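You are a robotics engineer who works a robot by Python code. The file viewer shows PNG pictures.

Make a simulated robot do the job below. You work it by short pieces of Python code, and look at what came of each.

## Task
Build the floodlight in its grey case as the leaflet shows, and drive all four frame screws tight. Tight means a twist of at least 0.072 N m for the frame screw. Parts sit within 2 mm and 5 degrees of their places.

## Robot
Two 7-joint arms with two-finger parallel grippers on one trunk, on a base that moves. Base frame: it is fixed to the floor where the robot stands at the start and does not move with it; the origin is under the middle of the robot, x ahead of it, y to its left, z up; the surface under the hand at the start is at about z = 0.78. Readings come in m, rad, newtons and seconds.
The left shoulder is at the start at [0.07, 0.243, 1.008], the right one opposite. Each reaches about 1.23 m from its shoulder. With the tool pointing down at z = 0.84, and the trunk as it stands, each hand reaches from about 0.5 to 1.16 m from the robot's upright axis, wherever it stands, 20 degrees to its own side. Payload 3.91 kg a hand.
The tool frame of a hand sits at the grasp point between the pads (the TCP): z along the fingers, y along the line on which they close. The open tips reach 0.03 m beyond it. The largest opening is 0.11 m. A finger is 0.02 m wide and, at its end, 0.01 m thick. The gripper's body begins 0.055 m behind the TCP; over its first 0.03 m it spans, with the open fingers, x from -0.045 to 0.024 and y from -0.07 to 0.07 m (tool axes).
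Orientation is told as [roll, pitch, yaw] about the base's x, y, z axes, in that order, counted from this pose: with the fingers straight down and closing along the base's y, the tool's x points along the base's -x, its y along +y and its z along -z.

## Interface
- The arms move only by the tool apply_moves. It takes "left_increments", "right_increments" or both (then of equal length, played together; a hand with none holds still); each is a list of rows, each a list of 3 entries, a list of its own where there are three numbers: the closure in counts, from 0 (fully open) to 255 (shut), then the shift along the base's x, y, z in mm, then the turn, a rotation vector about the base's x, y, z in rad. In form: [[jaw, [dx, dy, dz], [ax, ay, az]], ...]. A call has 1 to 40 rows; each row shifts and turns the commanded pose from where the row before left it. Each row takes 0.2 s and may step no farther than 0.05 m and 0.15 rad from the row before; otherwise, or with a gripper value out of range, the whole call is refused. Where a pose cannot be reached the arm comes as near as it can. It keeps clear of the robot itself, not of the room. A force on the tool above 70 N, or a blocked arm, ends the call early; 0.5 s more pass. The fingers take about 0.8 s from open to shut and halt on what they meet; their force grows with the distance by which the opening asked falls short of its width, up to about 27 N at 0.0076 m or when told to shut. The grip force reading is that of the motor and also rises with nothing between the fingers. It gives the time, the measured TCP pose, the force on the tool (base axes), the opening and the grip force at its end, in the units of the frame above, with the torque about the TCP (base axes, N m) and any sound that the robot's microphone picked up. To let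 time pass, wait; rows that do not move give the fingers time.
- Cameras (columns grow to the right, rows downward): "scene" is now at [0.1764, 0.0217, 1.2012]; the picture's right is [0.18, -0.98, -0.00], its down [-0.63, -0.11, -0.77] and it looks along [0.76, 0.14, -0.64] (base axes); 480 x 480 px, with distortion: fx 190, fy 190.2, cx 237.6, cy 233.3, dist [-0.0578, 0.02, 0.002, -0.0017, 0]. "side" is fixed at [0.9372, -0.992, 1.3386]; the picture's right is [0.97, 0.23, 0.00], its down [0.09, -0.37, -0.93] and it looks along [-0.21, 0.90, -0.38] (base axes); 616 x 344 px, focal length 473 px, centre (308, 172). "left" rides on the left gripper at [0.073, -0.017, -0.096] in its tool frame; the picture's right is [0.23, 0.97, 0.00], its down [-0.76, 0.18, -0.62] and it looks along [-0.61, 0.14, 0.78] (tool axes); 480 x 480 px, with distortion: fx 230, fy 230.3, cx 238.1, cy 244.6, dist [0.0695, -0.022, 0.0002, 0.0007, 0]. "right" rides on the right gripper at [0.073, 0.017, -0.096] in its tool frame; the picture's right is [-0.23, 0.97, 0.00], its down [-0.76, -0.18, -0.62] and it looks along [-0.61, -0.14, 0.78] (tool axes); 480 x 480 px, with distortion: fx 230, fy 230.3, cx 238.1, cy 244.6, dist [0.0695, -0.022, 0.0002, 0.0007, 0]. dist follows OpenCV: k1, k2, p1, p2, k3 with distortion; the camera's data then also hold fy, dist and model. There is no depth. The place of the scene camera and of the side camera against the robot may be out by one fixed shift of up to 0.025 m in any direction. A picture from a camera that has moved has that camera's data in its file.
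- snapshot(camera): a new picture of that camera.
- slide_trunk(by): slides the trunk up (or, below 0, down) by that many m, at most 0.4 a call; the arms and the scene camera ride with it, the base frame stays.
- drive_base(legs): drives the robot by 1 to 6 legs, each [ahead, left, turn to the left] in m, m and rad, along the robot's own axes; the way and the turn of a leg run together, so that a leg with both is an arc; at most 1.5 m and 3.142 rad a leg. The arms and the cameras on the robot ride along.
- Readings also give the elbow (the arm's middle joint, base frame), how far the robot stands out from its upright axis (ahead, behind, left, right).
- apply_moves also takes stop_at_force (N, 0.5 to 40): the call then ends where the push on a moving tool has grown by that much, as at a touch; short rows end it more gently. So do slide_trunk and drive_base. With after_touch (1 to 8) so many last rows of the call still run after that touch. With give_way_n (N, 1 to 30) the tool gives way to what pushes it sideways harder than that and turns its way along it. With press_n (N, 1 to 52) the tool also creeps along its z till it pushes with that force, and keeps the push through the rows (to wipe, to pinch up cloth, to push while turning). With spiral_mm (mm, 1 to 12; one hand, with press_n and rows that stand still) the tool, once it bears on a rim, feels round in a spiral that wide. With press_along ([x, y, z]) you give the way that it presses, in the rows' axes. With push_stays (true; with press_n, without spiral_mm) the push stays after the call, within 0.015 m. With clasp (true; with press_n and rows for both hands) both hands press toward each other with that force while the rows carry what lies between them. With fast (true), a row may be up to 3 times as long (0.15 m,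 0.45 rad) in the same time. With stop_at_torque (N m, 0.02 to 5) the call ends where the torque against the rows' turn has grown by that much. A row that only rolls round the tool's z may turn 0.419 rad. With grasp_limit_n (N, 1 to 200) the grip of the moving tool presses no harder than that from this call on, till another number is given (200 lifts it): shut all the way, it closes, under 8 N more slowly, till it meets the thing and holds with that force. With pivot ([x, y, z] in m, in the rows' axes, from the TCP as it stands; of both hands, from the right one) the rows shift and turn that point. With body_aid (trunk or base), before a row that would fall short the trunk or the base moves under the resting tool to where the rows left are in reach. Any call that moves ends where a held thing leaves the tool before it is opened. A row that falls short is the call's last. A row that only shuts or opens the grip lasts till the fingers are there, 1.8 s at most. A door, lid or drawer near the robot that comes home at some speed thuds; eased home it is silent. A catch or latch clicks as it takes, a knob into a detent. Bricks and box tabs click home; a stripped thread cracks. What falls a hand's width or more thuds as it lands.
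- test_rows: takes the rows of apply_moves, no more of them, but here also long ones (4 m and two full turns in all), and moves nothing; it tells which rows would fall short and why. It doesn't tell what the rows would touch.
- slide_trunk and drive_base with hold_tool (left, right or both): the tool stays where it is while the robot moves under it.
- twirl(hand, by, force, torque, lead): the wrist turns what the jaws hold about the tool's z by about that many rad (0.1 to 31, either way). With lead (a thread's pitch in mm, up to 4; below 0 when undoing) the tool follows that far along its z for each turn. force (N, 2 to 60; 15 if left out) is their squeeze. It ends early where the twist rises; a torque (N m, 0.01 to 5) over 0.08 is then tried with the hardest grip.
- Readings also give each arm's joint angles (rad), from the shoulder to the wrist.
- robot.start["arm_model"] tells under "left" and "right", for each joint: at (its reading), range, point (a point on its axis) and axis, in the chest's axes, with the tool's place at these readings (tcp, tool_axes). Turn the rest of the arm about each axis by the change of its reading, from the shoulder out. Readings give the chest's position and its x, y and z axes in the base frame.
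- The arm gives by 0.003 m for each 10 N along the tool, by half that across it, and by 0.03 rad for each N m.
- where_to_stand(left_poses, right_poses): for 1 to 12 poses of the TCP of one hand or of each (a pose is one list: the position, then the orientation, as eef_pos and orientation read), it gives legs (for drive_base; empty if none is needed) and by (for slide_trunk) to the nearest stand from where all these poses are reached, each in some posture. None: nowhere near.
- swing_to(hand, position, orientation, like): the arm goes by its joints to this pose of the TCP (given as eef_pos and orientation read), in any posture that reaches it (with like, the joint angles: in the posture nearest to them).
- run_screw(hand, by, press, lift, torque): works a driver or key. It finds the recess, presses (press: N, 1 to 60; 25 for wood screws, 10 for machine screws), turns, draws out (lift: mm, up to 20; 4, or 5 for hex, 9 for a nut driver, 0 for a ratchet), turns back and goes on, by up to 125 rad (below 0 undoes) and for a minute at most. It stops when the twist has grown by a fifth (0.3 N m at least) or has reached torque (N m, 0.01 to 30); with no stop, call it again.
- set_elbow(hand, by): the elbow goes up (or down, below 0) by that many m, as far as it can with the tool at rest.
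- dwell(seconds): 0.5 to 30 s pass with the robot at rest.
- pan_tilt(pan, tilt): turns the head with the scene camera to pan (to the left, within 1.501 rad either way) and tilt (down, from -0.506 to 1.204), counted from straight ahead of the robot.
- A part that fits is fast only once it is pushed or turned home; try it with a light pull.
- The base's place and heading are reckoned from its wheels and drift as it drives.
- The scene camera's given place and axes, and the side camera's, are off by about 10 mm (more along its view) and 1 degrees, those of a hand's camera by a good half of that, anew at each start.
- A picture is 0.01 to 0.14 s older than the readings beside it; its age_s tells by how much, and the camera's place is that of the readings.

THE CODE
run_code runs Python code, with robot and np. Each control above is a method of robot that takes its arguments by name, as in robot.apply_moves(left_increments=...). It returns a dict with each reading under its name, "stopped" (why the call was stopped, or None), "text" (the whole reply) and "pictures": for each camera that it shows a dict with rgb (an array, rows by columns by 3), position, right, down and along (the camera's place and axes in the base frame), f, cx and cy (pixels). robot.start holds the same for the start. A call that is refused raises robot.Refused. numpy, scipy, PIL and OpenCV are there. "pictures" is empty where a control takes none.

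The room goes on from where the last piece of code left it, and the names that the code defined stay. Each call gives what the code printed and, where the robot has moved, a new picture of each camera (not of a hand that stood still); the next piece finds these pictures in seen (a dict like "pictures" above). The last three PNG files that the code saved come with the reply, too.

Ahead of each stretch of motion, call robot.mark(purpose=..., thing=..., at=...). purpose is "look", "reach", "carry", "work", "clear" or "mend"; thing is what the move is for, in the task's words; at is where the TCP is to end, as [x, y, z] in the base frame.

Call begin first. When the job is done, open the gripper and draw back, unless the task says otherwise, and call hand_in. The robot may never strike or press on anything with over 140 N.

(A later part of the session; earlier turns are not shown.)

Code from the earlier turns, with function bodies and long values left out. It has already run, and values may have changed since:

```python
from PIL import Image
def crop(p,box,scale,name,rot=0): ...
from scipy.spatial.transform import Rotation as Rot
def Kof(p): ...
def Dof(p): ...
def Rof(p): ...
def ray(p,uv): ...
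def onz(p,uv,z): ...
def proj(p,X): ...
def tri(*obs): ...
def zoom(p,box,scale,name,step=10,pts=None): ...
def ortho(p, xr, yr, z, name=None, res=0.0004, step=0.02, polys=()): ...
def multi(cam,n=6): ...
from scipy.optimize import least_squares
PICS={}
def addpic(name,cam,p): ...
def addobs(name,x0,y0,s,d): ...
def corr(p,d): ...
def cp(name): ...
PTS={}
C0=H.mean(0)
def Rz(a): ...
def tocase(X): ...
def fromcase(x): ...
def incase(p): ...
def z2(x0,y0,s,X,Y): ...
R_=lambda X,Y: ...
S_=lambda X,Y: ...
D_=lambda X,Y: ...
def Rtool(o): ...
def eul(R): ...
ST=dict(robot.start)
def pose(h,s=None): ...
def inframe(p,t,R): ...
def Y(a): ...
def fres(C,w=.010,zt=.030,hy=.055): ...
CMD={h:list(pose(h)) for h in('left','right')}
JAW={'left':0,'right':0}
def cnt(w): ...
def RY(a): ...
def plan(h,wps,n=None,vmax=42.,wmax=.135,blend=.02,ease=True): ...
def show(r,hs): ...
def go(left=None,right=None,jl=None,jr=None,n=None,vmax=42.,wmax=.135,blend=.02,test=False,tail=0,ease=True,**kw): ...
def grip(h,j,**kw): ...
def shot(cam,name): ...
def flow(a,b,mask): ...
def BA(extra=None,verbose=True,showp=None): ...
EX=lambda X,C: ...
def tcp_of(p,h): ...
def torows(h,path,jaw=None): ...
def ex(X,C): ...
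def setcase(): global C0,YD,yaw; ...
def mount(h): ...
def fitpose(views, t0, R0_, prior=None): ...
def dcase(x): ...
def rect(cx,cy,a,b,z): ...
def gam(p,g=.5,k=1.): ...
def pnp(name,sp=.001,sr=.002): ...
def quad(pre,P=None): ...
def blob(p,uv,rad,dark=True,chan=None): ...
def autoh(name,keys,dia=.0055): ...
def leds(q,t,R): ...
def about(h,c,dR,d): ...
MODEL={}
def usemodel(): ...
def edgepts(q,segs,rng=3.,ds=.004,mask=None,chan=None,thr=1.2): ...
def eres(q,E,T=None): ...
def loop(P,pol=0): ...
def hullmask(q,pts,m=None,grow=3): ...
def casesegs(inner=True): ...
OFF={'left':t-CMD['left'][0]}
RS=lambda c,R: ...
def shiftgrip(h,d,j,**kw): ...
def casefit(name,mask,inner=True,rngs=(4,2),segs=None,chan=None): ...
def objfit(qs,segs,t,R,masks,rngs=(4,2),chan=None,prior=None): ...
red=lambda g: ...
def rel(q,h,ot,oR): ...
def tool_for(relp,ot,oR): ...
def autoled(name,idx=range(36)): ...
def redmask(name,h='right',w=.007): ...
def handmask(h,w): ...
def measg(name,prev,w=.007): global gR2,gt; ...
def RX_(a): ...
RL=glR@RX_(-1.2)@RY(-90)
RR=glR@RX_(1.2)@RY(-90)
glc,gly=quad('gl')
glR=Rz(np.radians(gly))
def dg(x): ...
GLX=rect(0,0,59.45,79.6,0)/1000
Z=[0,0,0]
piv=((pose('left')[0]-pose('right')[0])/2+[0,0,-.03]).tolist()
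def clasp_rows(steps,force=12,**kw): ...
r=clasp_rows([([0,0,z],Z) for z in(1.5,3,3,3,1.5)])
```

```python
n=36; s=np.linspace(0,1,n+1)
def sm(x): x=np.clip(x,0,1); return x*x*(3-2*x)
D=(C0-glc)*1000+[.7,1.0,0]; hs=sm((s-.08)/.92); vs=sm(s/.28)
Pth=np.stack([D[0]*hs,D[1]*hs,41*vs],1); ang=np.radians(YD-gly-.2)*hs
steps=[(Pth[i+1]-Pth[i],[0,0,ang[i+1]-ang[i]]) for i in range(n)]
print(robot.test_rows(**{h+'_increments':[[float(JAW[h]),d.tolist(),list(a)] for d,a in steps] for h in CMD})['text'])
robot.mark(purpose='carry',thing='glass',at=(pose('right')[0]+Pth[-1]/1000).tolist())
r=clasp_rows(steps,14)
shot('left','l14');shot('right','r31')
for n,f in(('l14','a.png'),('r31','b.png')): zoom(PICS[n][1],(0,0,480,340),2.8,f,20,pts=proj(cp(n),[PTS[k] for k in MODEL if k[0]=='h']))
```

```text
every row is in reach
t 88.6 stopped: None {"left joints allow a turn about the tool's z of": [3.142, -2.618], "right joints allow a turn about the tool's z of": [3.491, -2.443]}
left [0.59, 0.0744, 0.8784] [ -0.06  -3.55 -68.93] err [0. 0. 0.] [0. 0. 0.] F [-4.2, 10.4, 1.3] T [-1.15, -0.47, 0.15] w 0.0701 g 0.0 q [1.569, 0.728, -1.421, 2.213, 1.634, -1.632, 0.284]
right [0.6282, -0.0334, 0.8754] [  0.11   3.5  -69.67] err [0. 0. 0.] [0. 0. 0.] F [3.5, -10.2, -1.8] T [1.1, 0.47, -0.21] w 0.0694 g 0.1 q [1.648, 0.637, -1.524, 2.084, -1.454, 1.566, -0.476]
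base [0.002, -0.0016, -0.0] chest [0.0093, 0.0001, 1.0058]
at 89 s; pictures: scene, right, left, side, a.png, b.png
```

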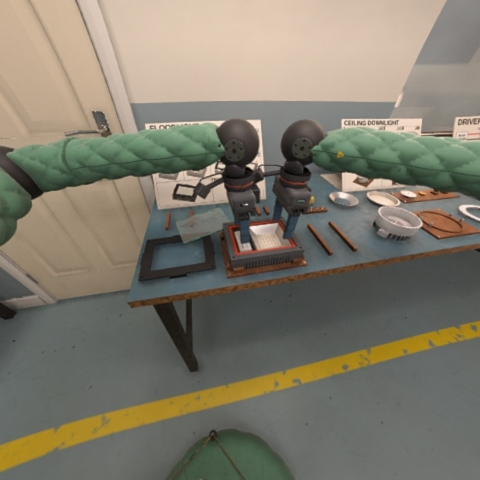

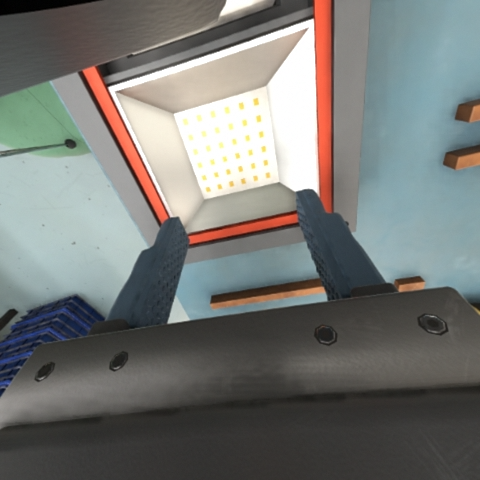

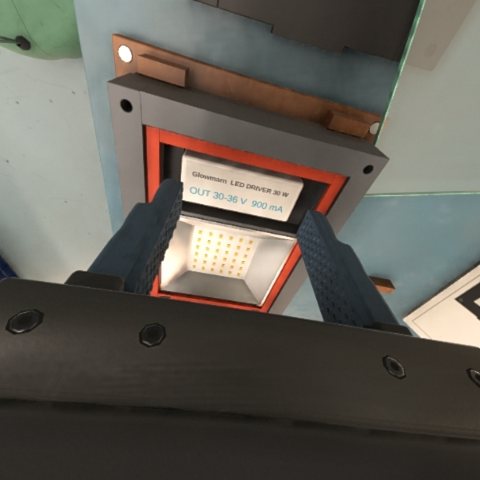

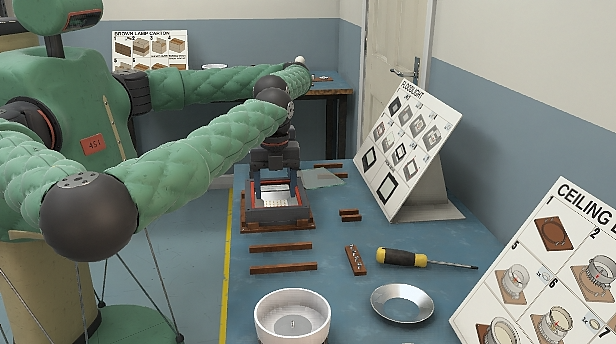

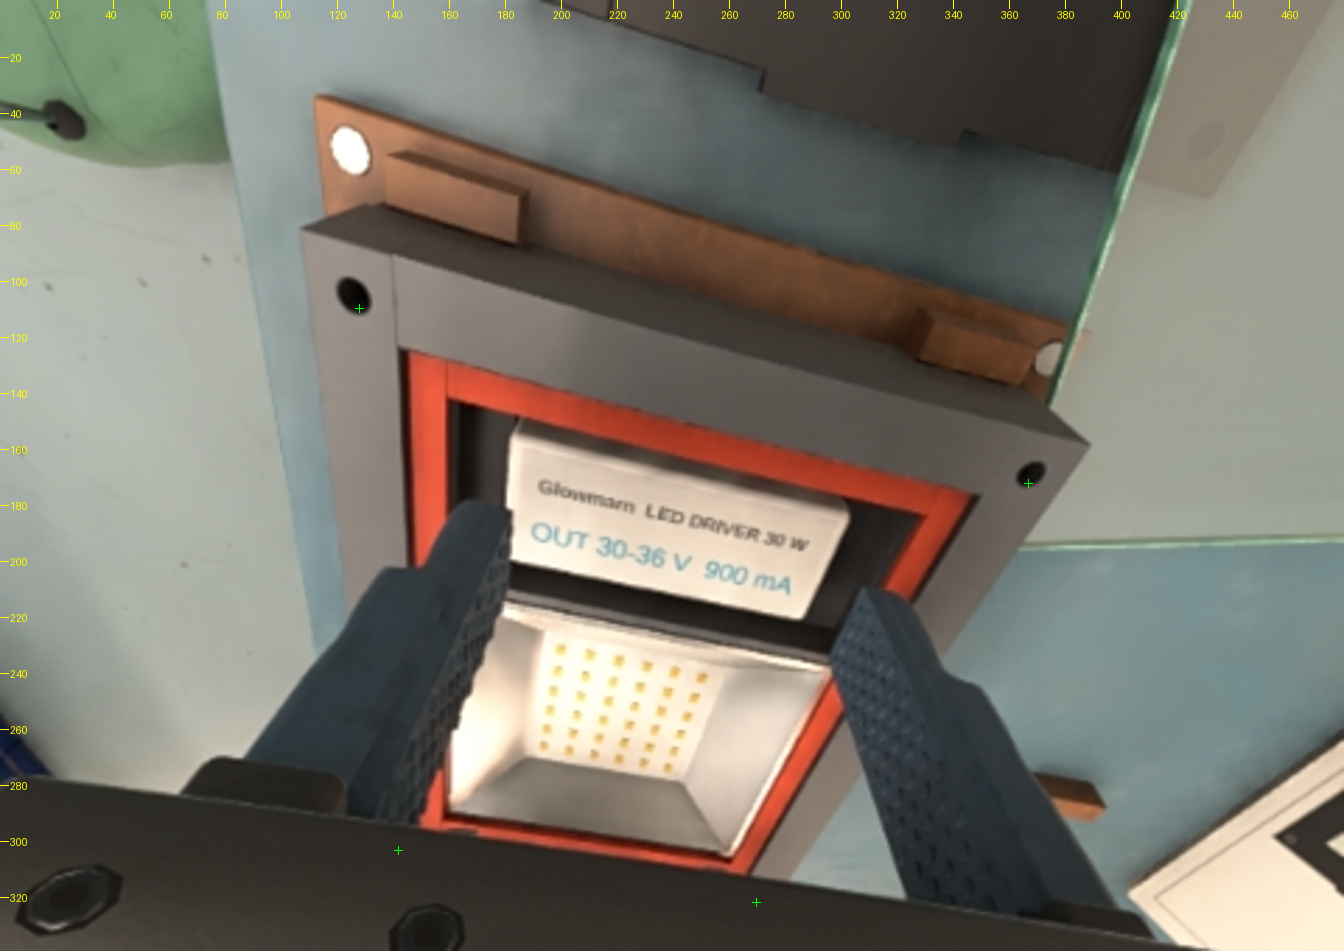

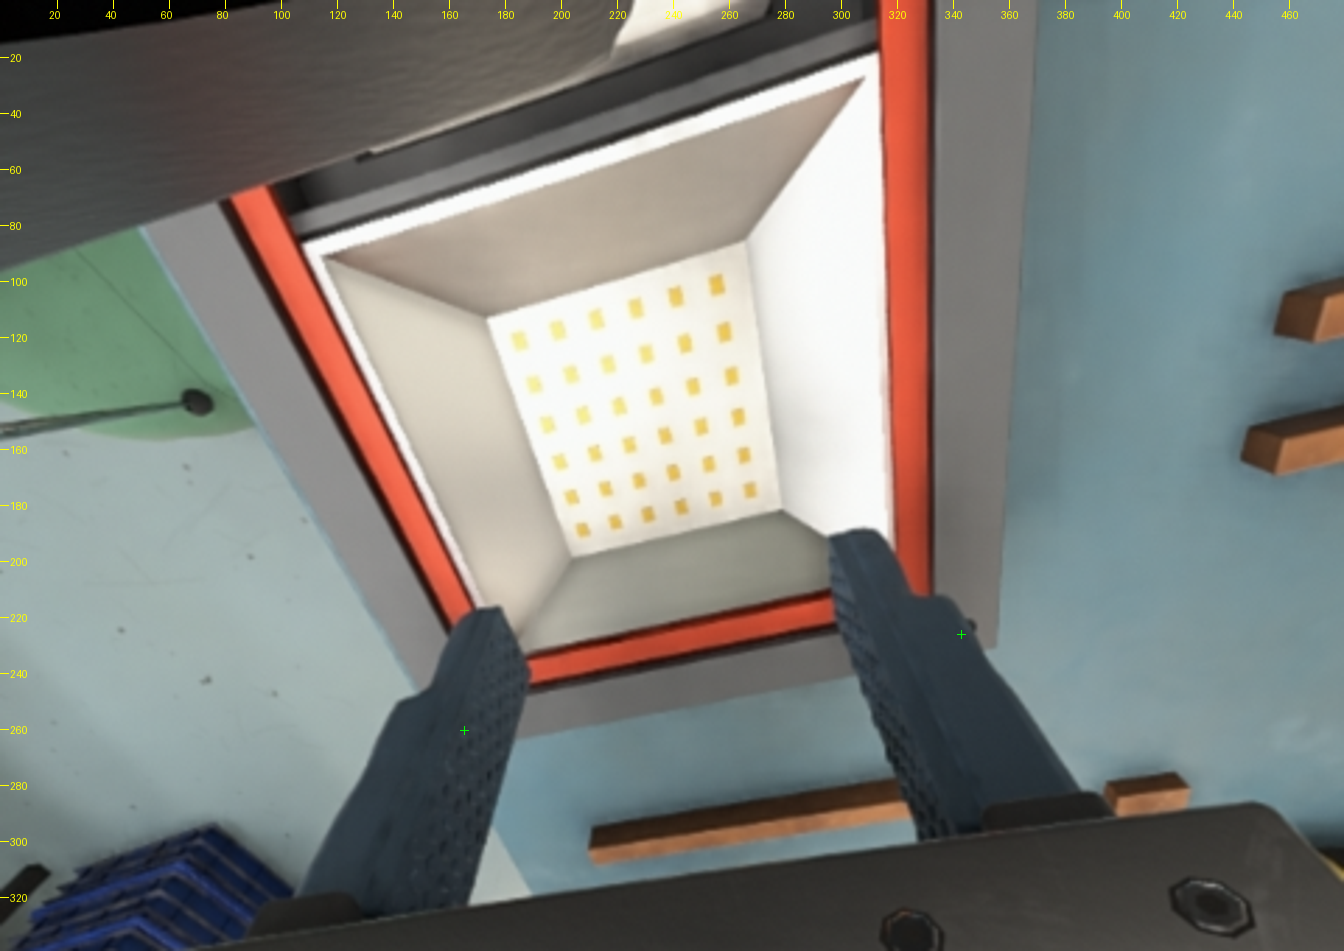

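```python
print(r['text'])
shot('scene','s6');shot('side','d5')
zoom(PICS['s6'][1],(130,190,250,290),10,'a.png',10,pts=proj(cp('s6'),[PTS[k] for k in('fFL','fFR','fNR','hNL','hFL')]))
zoom(PICS['d5'][1],(280,145,370,215),12,'b.png',10)
```

```text
time: 88.6
left_eef_pos: [0.59, 0.0744, 0.8784]
left_orientation: [-0.001, -0.062, -1.203]
left_ft_force: [-4.2, 10.4, 1.3]
left_ft_torque: [-1.15, -0.47, 0.15]
left_width: 0.0701
left_grasp_force: 0.0
left_joint angles: [1.569, 0.728, -1.421, 2.213, 1.634, -1.632, 0.284]
left_elbow: [0.4977, 0.5762, 1.0112]
right_eef_pos: [0.6282, -0.0334, 0.8754]
right_orientation: [0.002, 0.061, -1.216]
right_ft_force: [3.5, -10.2, -1.8]
right_ft_torque: [1.1, 0.47, -0.21]
right_width: 0.0694
right_grasp_force: 0.1
right_joint angles: [1.648, 0.637, -1.524, 2.084, -1.454, 1.566, -0.476]
right_elbow: [0.525, -0.5358, 1.0433]
left joints allow a turn about the tool's z of: [3.142, -2.618]
right joints allow a turn about the tool's z of: [3.491, -2.443]
trunk travel left (down, up): [-0.452, 0.488]
robot x, y, heading: [0.002, -0.0016, -0.0]
stands out: [0.691, 0.27, 0.659, 0.613]
chest position: [0.0093, 0.0001, 1.0058]
chest axes: [[1.0, 0.0, -0.0097], [0.0, 1.0, -0.0003], [0.0097, 0.0003, 1.0]]
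head pan, tilt: [0.182, 0.684]
at 89 s; pictures: a.png, b.png
```

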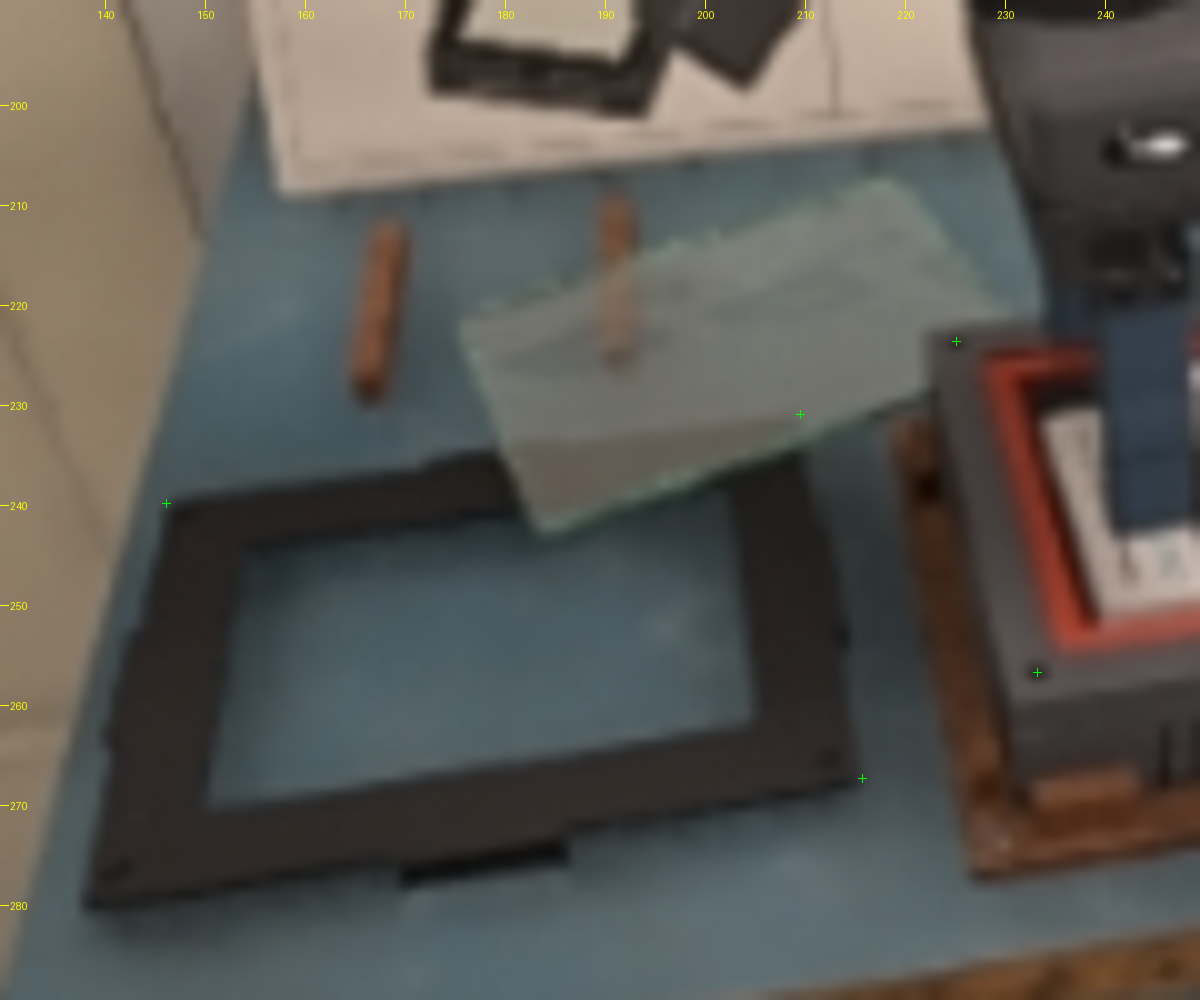

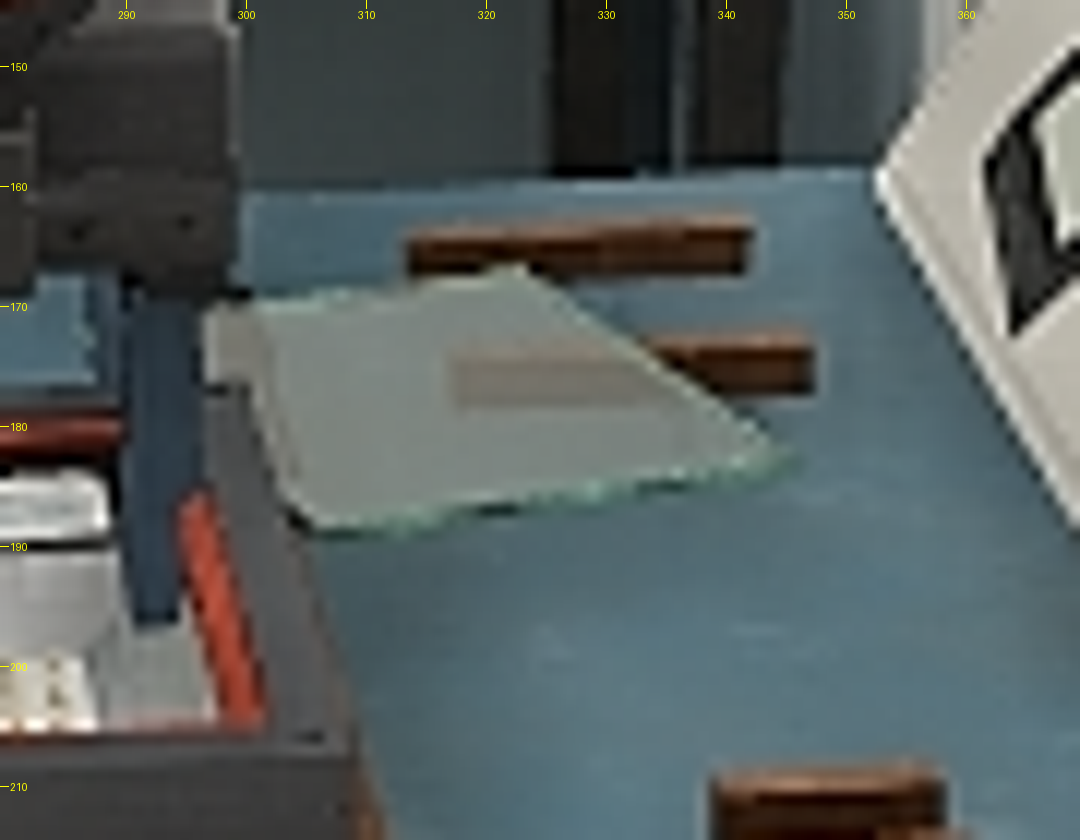

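```python
addobs('l14',0,0,2.8,dict(hNL=(353.5,295.5),hFL=(1031,474),jNL=(350,150),cNL=(397,347),cFL=(981,494),L5=(561,650),L35=(703,678),L0=(544,746),L30=(667,769),lfR=(1127,891)))
q=pnp('l14',.003,.003)
addobs('s6',130,190,10,dict(hNL=(1036,672),hFL=(955,342),jNL=(998,853),lfL=(278,197))); qs=pnp('s6',.001,.002); qd=cp('d5')
views=[(qs,GLX[[0,1,2]],[z2(130,190,10,*a) for a in((543,537),(457,318),(888,176))]),(qd,GLX[[1,2]],[z2(280,145,12,*a) for a in((520,264),(795,456))])]
E1=[z2(0,0,2.8,*a) for a in((1190,10),(1060,395))];E2=[z2(0,0,2.8,*a) for a in((1030,551),(1335,543))]
def lineres(q,A,B,uvs):
    out=[]
    for uv in uvs:
        o,d=ray(q,uv); n=np.cross(A-o,B-o); n/=np.linalg.norm(n); out.append(n@d*260)
    return np.array(out)
def f(x):
    R=Rot.from_euler('xyz',x[3:]).as_matrix(); W=GLX@R.T+x[:3]
    return np.concatenate([(proj(p,X@R.T+x[:3])-np.array(uv)).ravel() for p,X,uv in views]+[lineres(q,W[0],W[3],E1),lineres(q,W[2],W[3],E2)])
s=least_squares(f,[.68,.21,.79,0,0,.7],x_scale=.001); print(s.fun.round(1)); g2c=s.x[:3]; g2R=Rot.from_euler('xyz',s.x[3:]).as_matrix(); print(g2c,np.degrees(s.x[3:])); W=GLX@g2R.T+g2c; print(W,tocase(W))
print('frame FR',onz(q,z2(0,0,2.8,1211,199),.7872),onz(q,z2(0,0,2.8,1206,140),.7872))
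fr=[onz(qs,z2(130,190,10,*a),.7872) for a in((84,905),(172,503),(862,782))];print(fr)
Ry2=Rz(s.x[5]); tof=lambda X:(np.array(X)-g2c)@Ry2
ortho(inframe(qs,g2c,Ry2),(-.15,.13),(-.15,.15),.7872-g2c[2],'a.png',res=.00028,step=.02,polys=[tof(W),tof(fromcase(rect(0,0,75.2,95.3,0))),tof(fromcase(rect(0,0,88,108,0)))]);
```

```text
l14 pnp [-0.6  1.1  1.1 -2.7  4.6  3.2] {'hNL': 0.3, 'hFL': 0.4, 'jNL': 0.5, 'cNL': 0.2, 'cFL': 0.4, 'L5': 0.0, 'L35': 0.4, 'L0': 0.1, 'L30': 0.6, 'lfR': 0.4}
s6 pnp [-0.2 -0.3  0.6  0.3  0.5  0.6] {'hNL': 0.3, 'hFL': 0.1, 'jNL': 0.9, 'lfL': 0.1}
[-0.7 -0.6 -0.5 -0.   0.5 -0.4  0.3  0.3  0.7 -0.2 -0.3 -0.1  0.3 -0.3]
[0.6706 0.2063 0.7986] [-4.5272  1.0975 35.9335]
[[0.5758 0.2356 0.7934]
 [0.672  0.3054 0.7912]
 [0.7654 0.177  0.8037]
 [0.6691 0.1073 0.806 ]] [[ 47.181  213.707  -34.2988]
 [162.0679 244.2522 -36.5762]
 [203.0786  90.9391 -24.0125]
 [ 88.1917  60.3939 -21.7351]]
frame FR [0.647  0.1785 0.7872] [0.6367 0.1827 0.7872]
[array([0.4372, 0.297 , 0.7872]), array([0.5748, 0.3528, 0.7872]), array([0.5074, 0.1213, 0.7872])]
at 89 s; pictures: a.png
```

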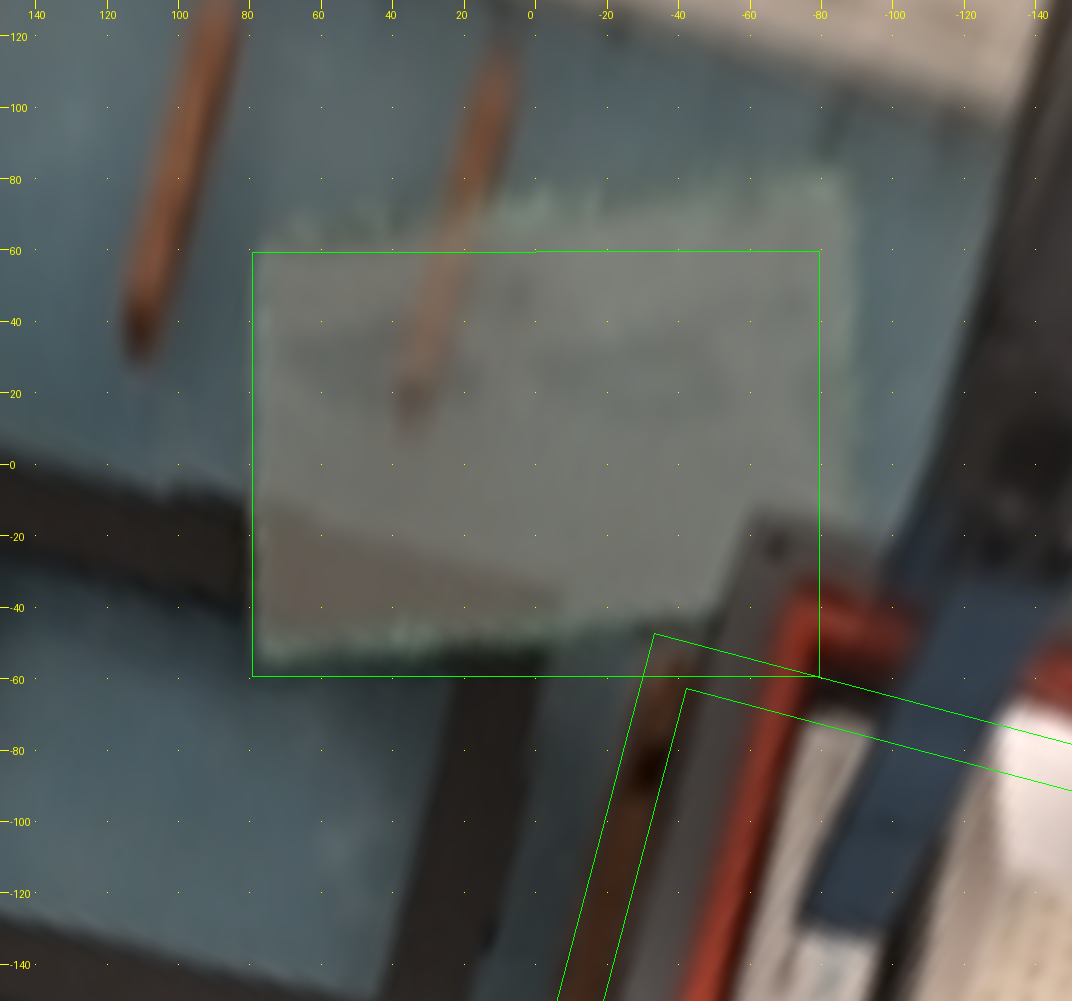

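```python
CMD['left'][1]=Rz(ang[-1]+np.radians(-.39))@RL; CMD['right'][1]=Rz(ang[-1]+np.radians(.23))@RR
CMD['left'][0]=CMD['left'][0]+dcase([0,-2,0]); CMD['right'][0]=CMD['right'][0]+dcase([0,2,0])
RL=Ry2@RX_(-5)@RY(-90); RR=Ry2@RX_(4)@RY(-90)
tl=g2c+Ry2@np.array([0,.0796+.0112+.011,.052])-OFF['left']; tr=g2c+Ry2@np.array([0,-.0796-.0083-.011,.060])-OFF['right']
pl,pr=CMD['left'][0],CMD['right'][0]
robot.mark(purpose='mend',thing='glass',at=tr.tolist())
WL=[(pl+dcase([10,70,3]),None),([tl[0],tl[1],.882],RL),(tl,None)]; WR=[(pr+dcase([40,-15,3]),None),([tr[0],tr[1],.882],RR),(tr,None)]
go(left=WL,right=WR,jl=cnt(96),jr=255,vmax=28,blend=.01)
shot('left','l15');shot('right','r32')
for n,f in(('l15','a.png'),('r32','b.png')): zoom(PICS[n][1],(0,0,480,340),2.8,f,20)
```

```text
t 91.3 stopped: None {"left joints allow a turn about the tool's z of": [3.142, -2.793], "right joints allow a turn about the tool's z of": [3.84, -2.094]}
left [0.6115, 0.2908, 0.8488] [ -0.17  -5.1  -53.8 ] err [-1.3  0.  -1.8] [-0.18  0.08  0.25] F [0.5, 0.3, -1.0] T [-0.01, 0.0, 0.02] w 0.0963 g 0.1 q [1.492, 1.148, -1.398, 2.225, 1.588, -1.58, 0.136]
right [0.7267, 0.1309, 0.8599] [  0.     4.35 -54.37] err [-1.9  2.7  0.3] [ 0.29  0.21 -0.31] F [-0.2, -0.2, 0.1] T [0.03, 0.0, 0.02] w 0.0 g 20.9 q [1.611, 0.3, -1.529, 1.684, -1.48, 1.564, -0.806]
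base [0.002, -0.0016, -0.0] chest [0.0092, 0.0044, 1.008]
at 91 s; pictures: scene, right, left, side, a.png, b.png
```

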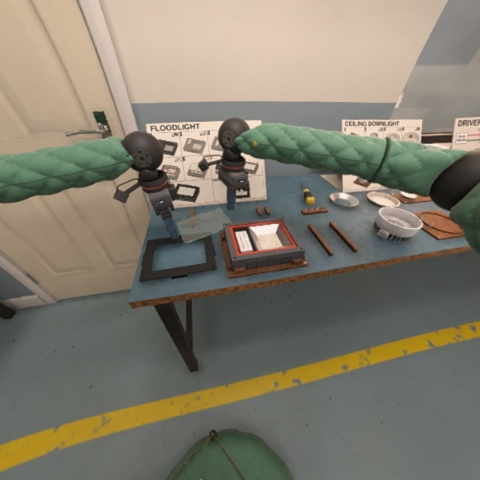

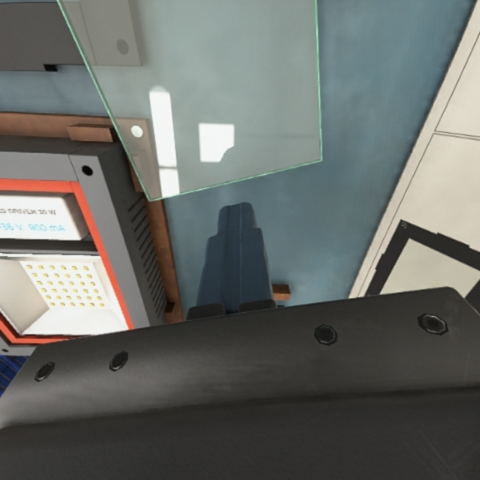

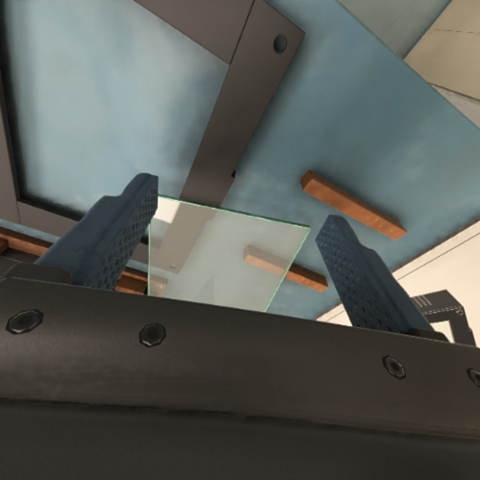

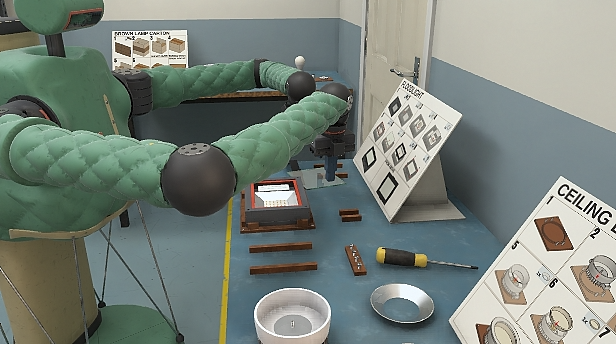

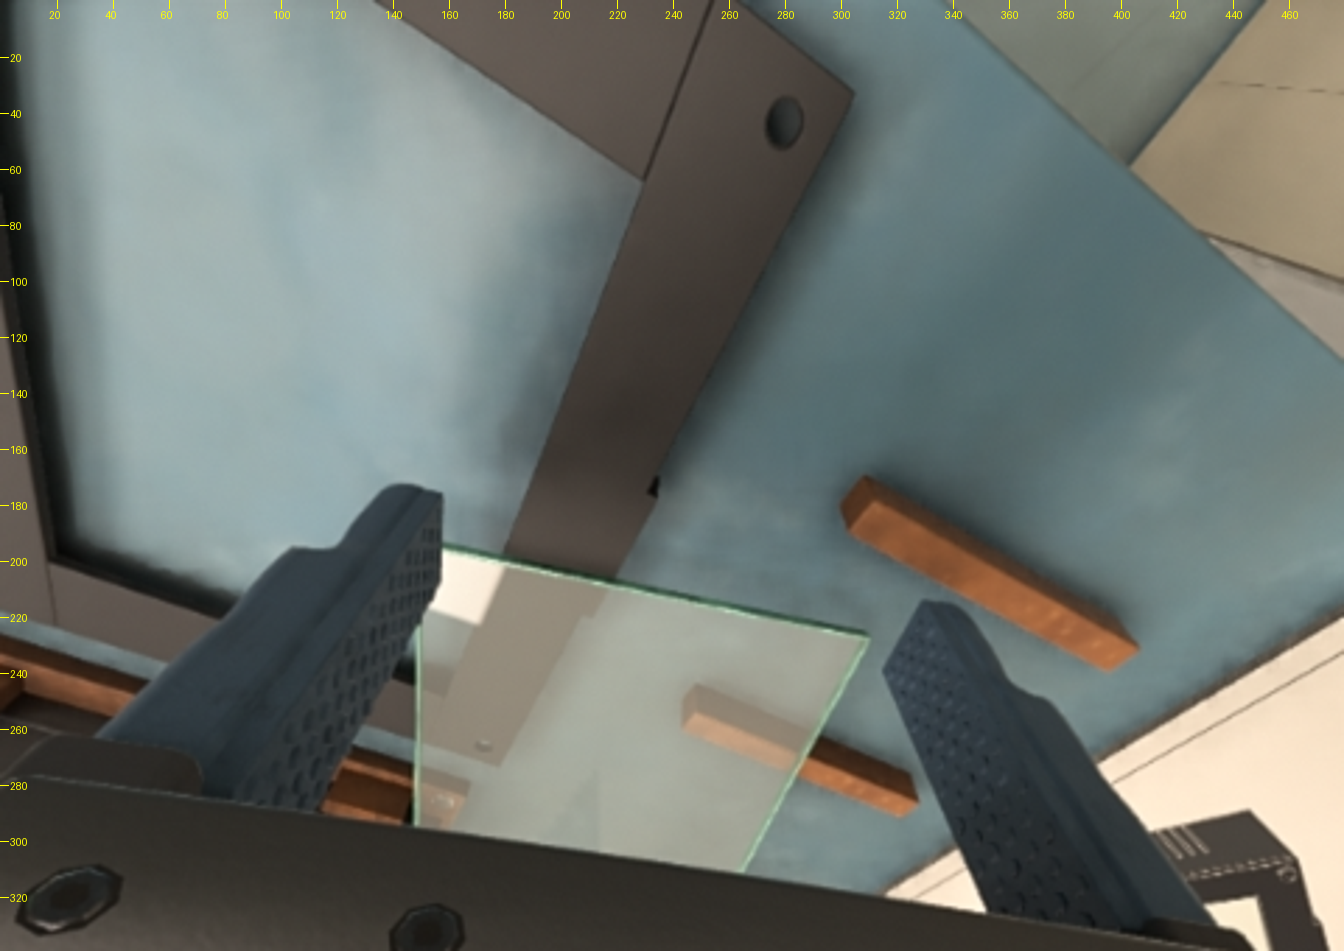

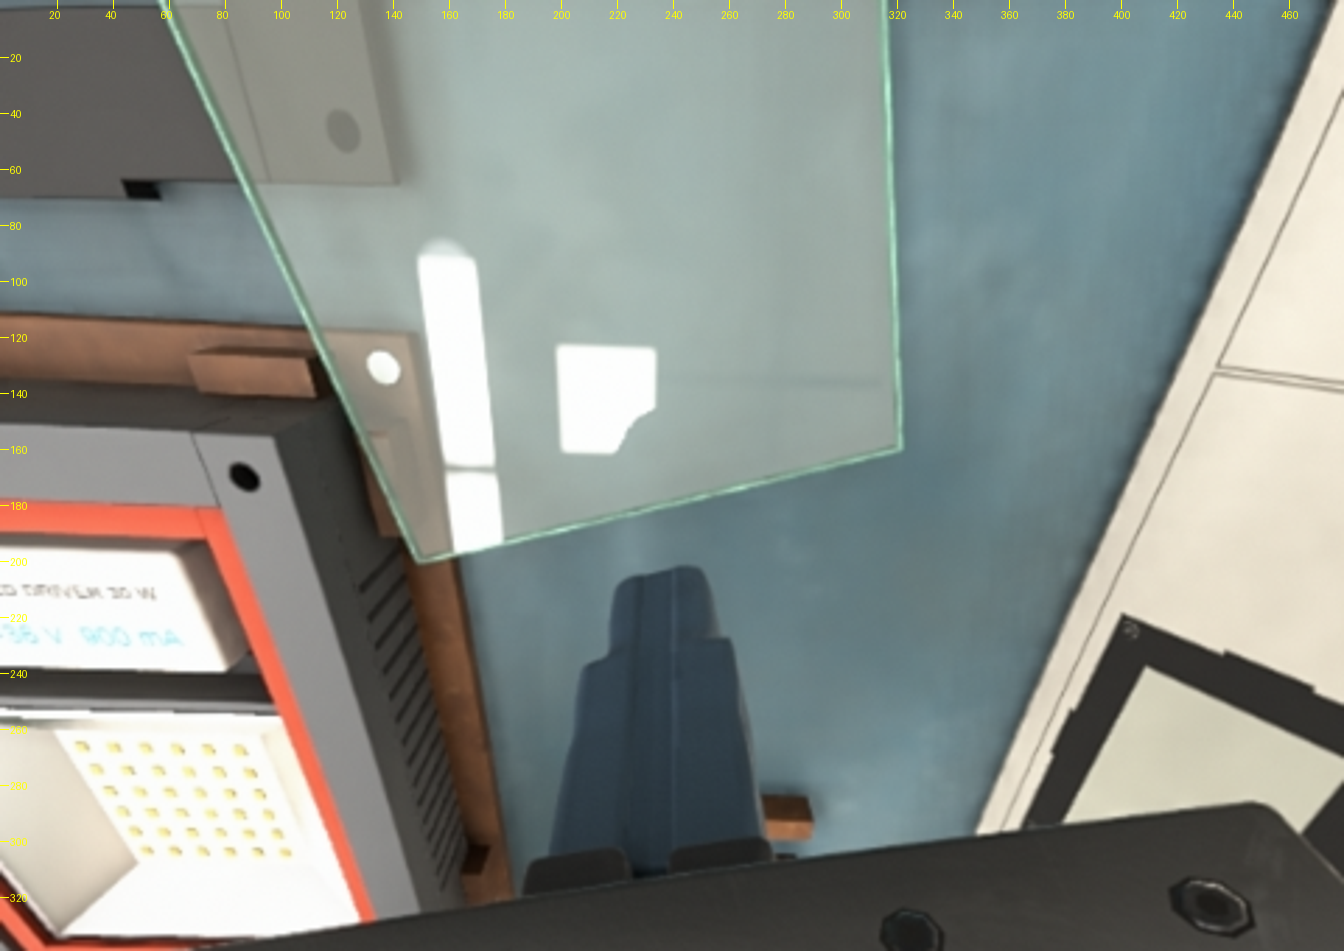

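```python
addobs('l15',0,0,2.8,dict(fhFL=(784.5,122),fFL=(855,93),fiFL=(645,182),fhFR=(484,746),fFR=(499,766),jFL=(448,803)))
addobs('r32',0,0,2.8,dict(hFL=(245,476.5),jFL=(383.5,367.5),fhFR=(343.5,131),fFR=(399,184),L35=(240,750),L5=(82,747),L0=(146,850),L30=(285,852)))
ql=pnp('l15',.002,.002); qr=pnp('r32',.002,.002)
zz=lambda *a:[z2(0,0,2.8,*b) for b in a]
def f(x):
    R=Rot.from_euler('xyz',x[3:]).as_matrix(); W=GLX@R.T+x[:3]
    return np.concatenate([(proj(qr,W[[2,3]])-np.array(zz((903,450),(418,565)))).ravel(),lineres(qr,W[0],W[3],zz((159,3))),lineres(qr,W[1],W[2],zz((888,3))),(proj(ql,W[1])-np.array(zz((871,638)))).ravel(),lineres(ql,W[0],W[1],zz((445,548))),lineres(ql,W[0],W[3],zz((415,640),(413,820))),lineres(ql,W[1],W[2],zz((744,868))),lineres(q,W[0],W[3],E1)*.5,lineres(q,W[2],W[3],E2)*.5])
s=least_squares(f,s.x,x_scale=.001); print(s.fun.round(1)); g2c=s.x[:3]; g2R=Rot.from_euler('xyz',s.x[3:]).as_matrix(); print(g2c,np.degrees(s.x[3:])); W=GLX@g2R.T+g2c; print(W)
EE={}
for h,qq in(('left',ql),('right',qr)):
    t,R=tcp_of(qq,h); EE[h]=(t,R); print(h,(t-g2c)@g2R*1000,Rot.from_matrix(g2R.T@R@RY(-90).T).as_euler('xyz',degrees=True),(t-CMD[h][0])*1000)
Ry2=Rz(s.x[5]); tof=lambda X:(np.array(X)-g2c)@Ry2
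ortho(inframe(ql,g2c,Ry2),(-.09,.09),(0.0,.16),.7885-g2c[2],'a.png',res=.00018,step=.01,polys=[tof(W),rect(53,92,5,10,0)/1000,rect(-53,92,5,10,0)/1000]);
```

```text
l15 pnp [-0.8 -0.7 -0.6 -0.9  0.5 -1.3] {'fhFL': 0.5, 'fFL': 0.2, 'fiFL': 0.6, 'fhFR': 0.4, 'fFR': 0.8, 'jFL': 1.3}
r32 pnp [ 0.4  0.1  0.  -0.3  2.2 -0.5] {'hFL': 0.2, 'jFL': 0.6, 'fhFR': 0.3, 'fFR': 1.2, 'L35': 0.2, 'L5': 0.3, 'L0': 0.1, 'L30': 0.3}
[ 0.1 -0.3 -0.7  0.1 -0.1 -0.7 -0.1  0.  -0.6  0.8  0.9  0.7 -0.6 -0.5  0.1 -0.3]
[0.6698 0.206  0.7985] [-4.6009  1.295  35.9148]
[[0.575  0.2353 0.7934]
 [0.6712 0.305  0.7908]
 [0.7646 0.1767 0.8035]
 [0.6683 0.1069 0.8062]]
left [ 0.8806 98.6332 58.7532] [-0.5907 -1.159   0.3855] [-1.8584 -0.1404 -1.4819]
right [   1.2492 -100.3345   53.6105] [ 8.8928 -1.2836 -0.2957] [-0.565   1.7691  0.341 ]
at 91 s; pictures: a.png
```

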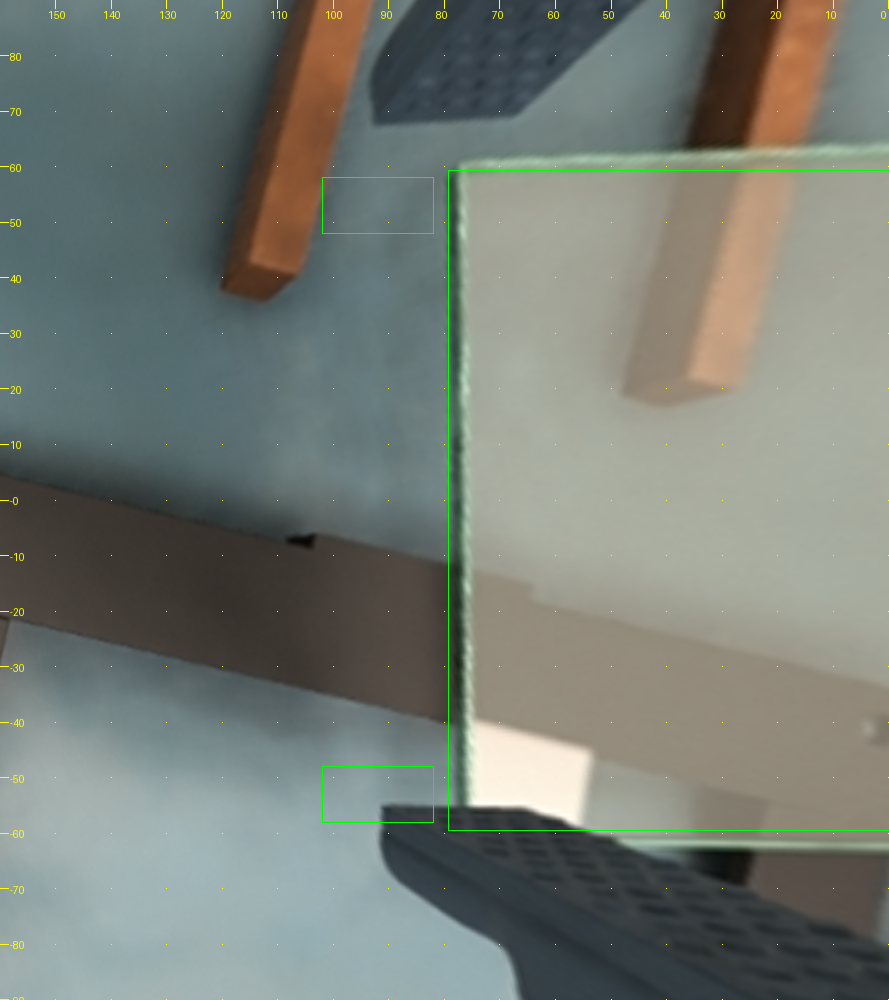

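```python
RP=Rot.from_euler('y',1.3,degrees=True).as_matrix()
TG={'left':(np.r_[(g2c+Ry2@[0,.0948,0])[:2],.8176],Ry2@RP@RX_(-4)@RY(-90)),'right':(np.r_[(g2c+Ry2@[0,-.092,0])[:2],.8300],Ry2@RP@RX_(4)@RY(-90))}
def tocmd(h,t,R): return CMD[h][0]+(t-EE[h][0]), R@EE[h][1].T@CMD[h][1]
pl,Rl=tocmd('left',*TG['left']); pr,Rr=tocmd('right',*TG['right'])
pl=pl+Ry2@[.0007,0,0]; pr=pr+Ry2@[.0007,0,0]
robot.mark(purpose='mend',thing='glass',at=pr.tolist())
r=go(left=[(pl+[0,0,.018],Rl),(pl,None)],right=[(pr+[0,0,.018],Rr),(pr,None)],jl=cnt(88),vmax=5,blend=.002,stop_at_force=4)
shot('left','l16');shot('right','r33')
for n,f_ in(('l16','a.png'),('r33','b.png')): zoom(PICS[n][1],(0,0,480,340),2.8,f_,20)
```

```text
t 93.4 stopped: None {"left joints allow a turn about the tool's z of": [2.967, -2.793], "right joints allow a turn about the tool's z of": [3.84, -2.094]}
left [0.6154, 0.283, 0.8183] [ -1.15  -4.24 -54.14] err [-1.2 -0.3 -0.8] [-0.34 -0.24  0.33] F [-0.2, -0.2, 0.1] T [0.01, -0.03, 0.0] w 0.0883 g 0.0 q [1.47, 1.131, -1.44, 2.213, 1.56, -1.55, 0.134]
right [0.7241, 0.1322, 0.8294] [ -1.03   4.18 -54.03] err [-0.8  2.1 -0.3] [ 0.54  0.05 -0.09] F [-0.6, 0.0, -1.0] T [-0.01, -0.03, 0.02] w 0.0 g 20.7 q [1.595, 0.295, -1.566, 1.681, -1.489, 1.539, -0.813]
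base [0.002, -0.0016, -0.0] chest [0.0095, 0.0043, 1.0084]
at 93 s; pictures: scene, right, left, side, a.png, b.png
```

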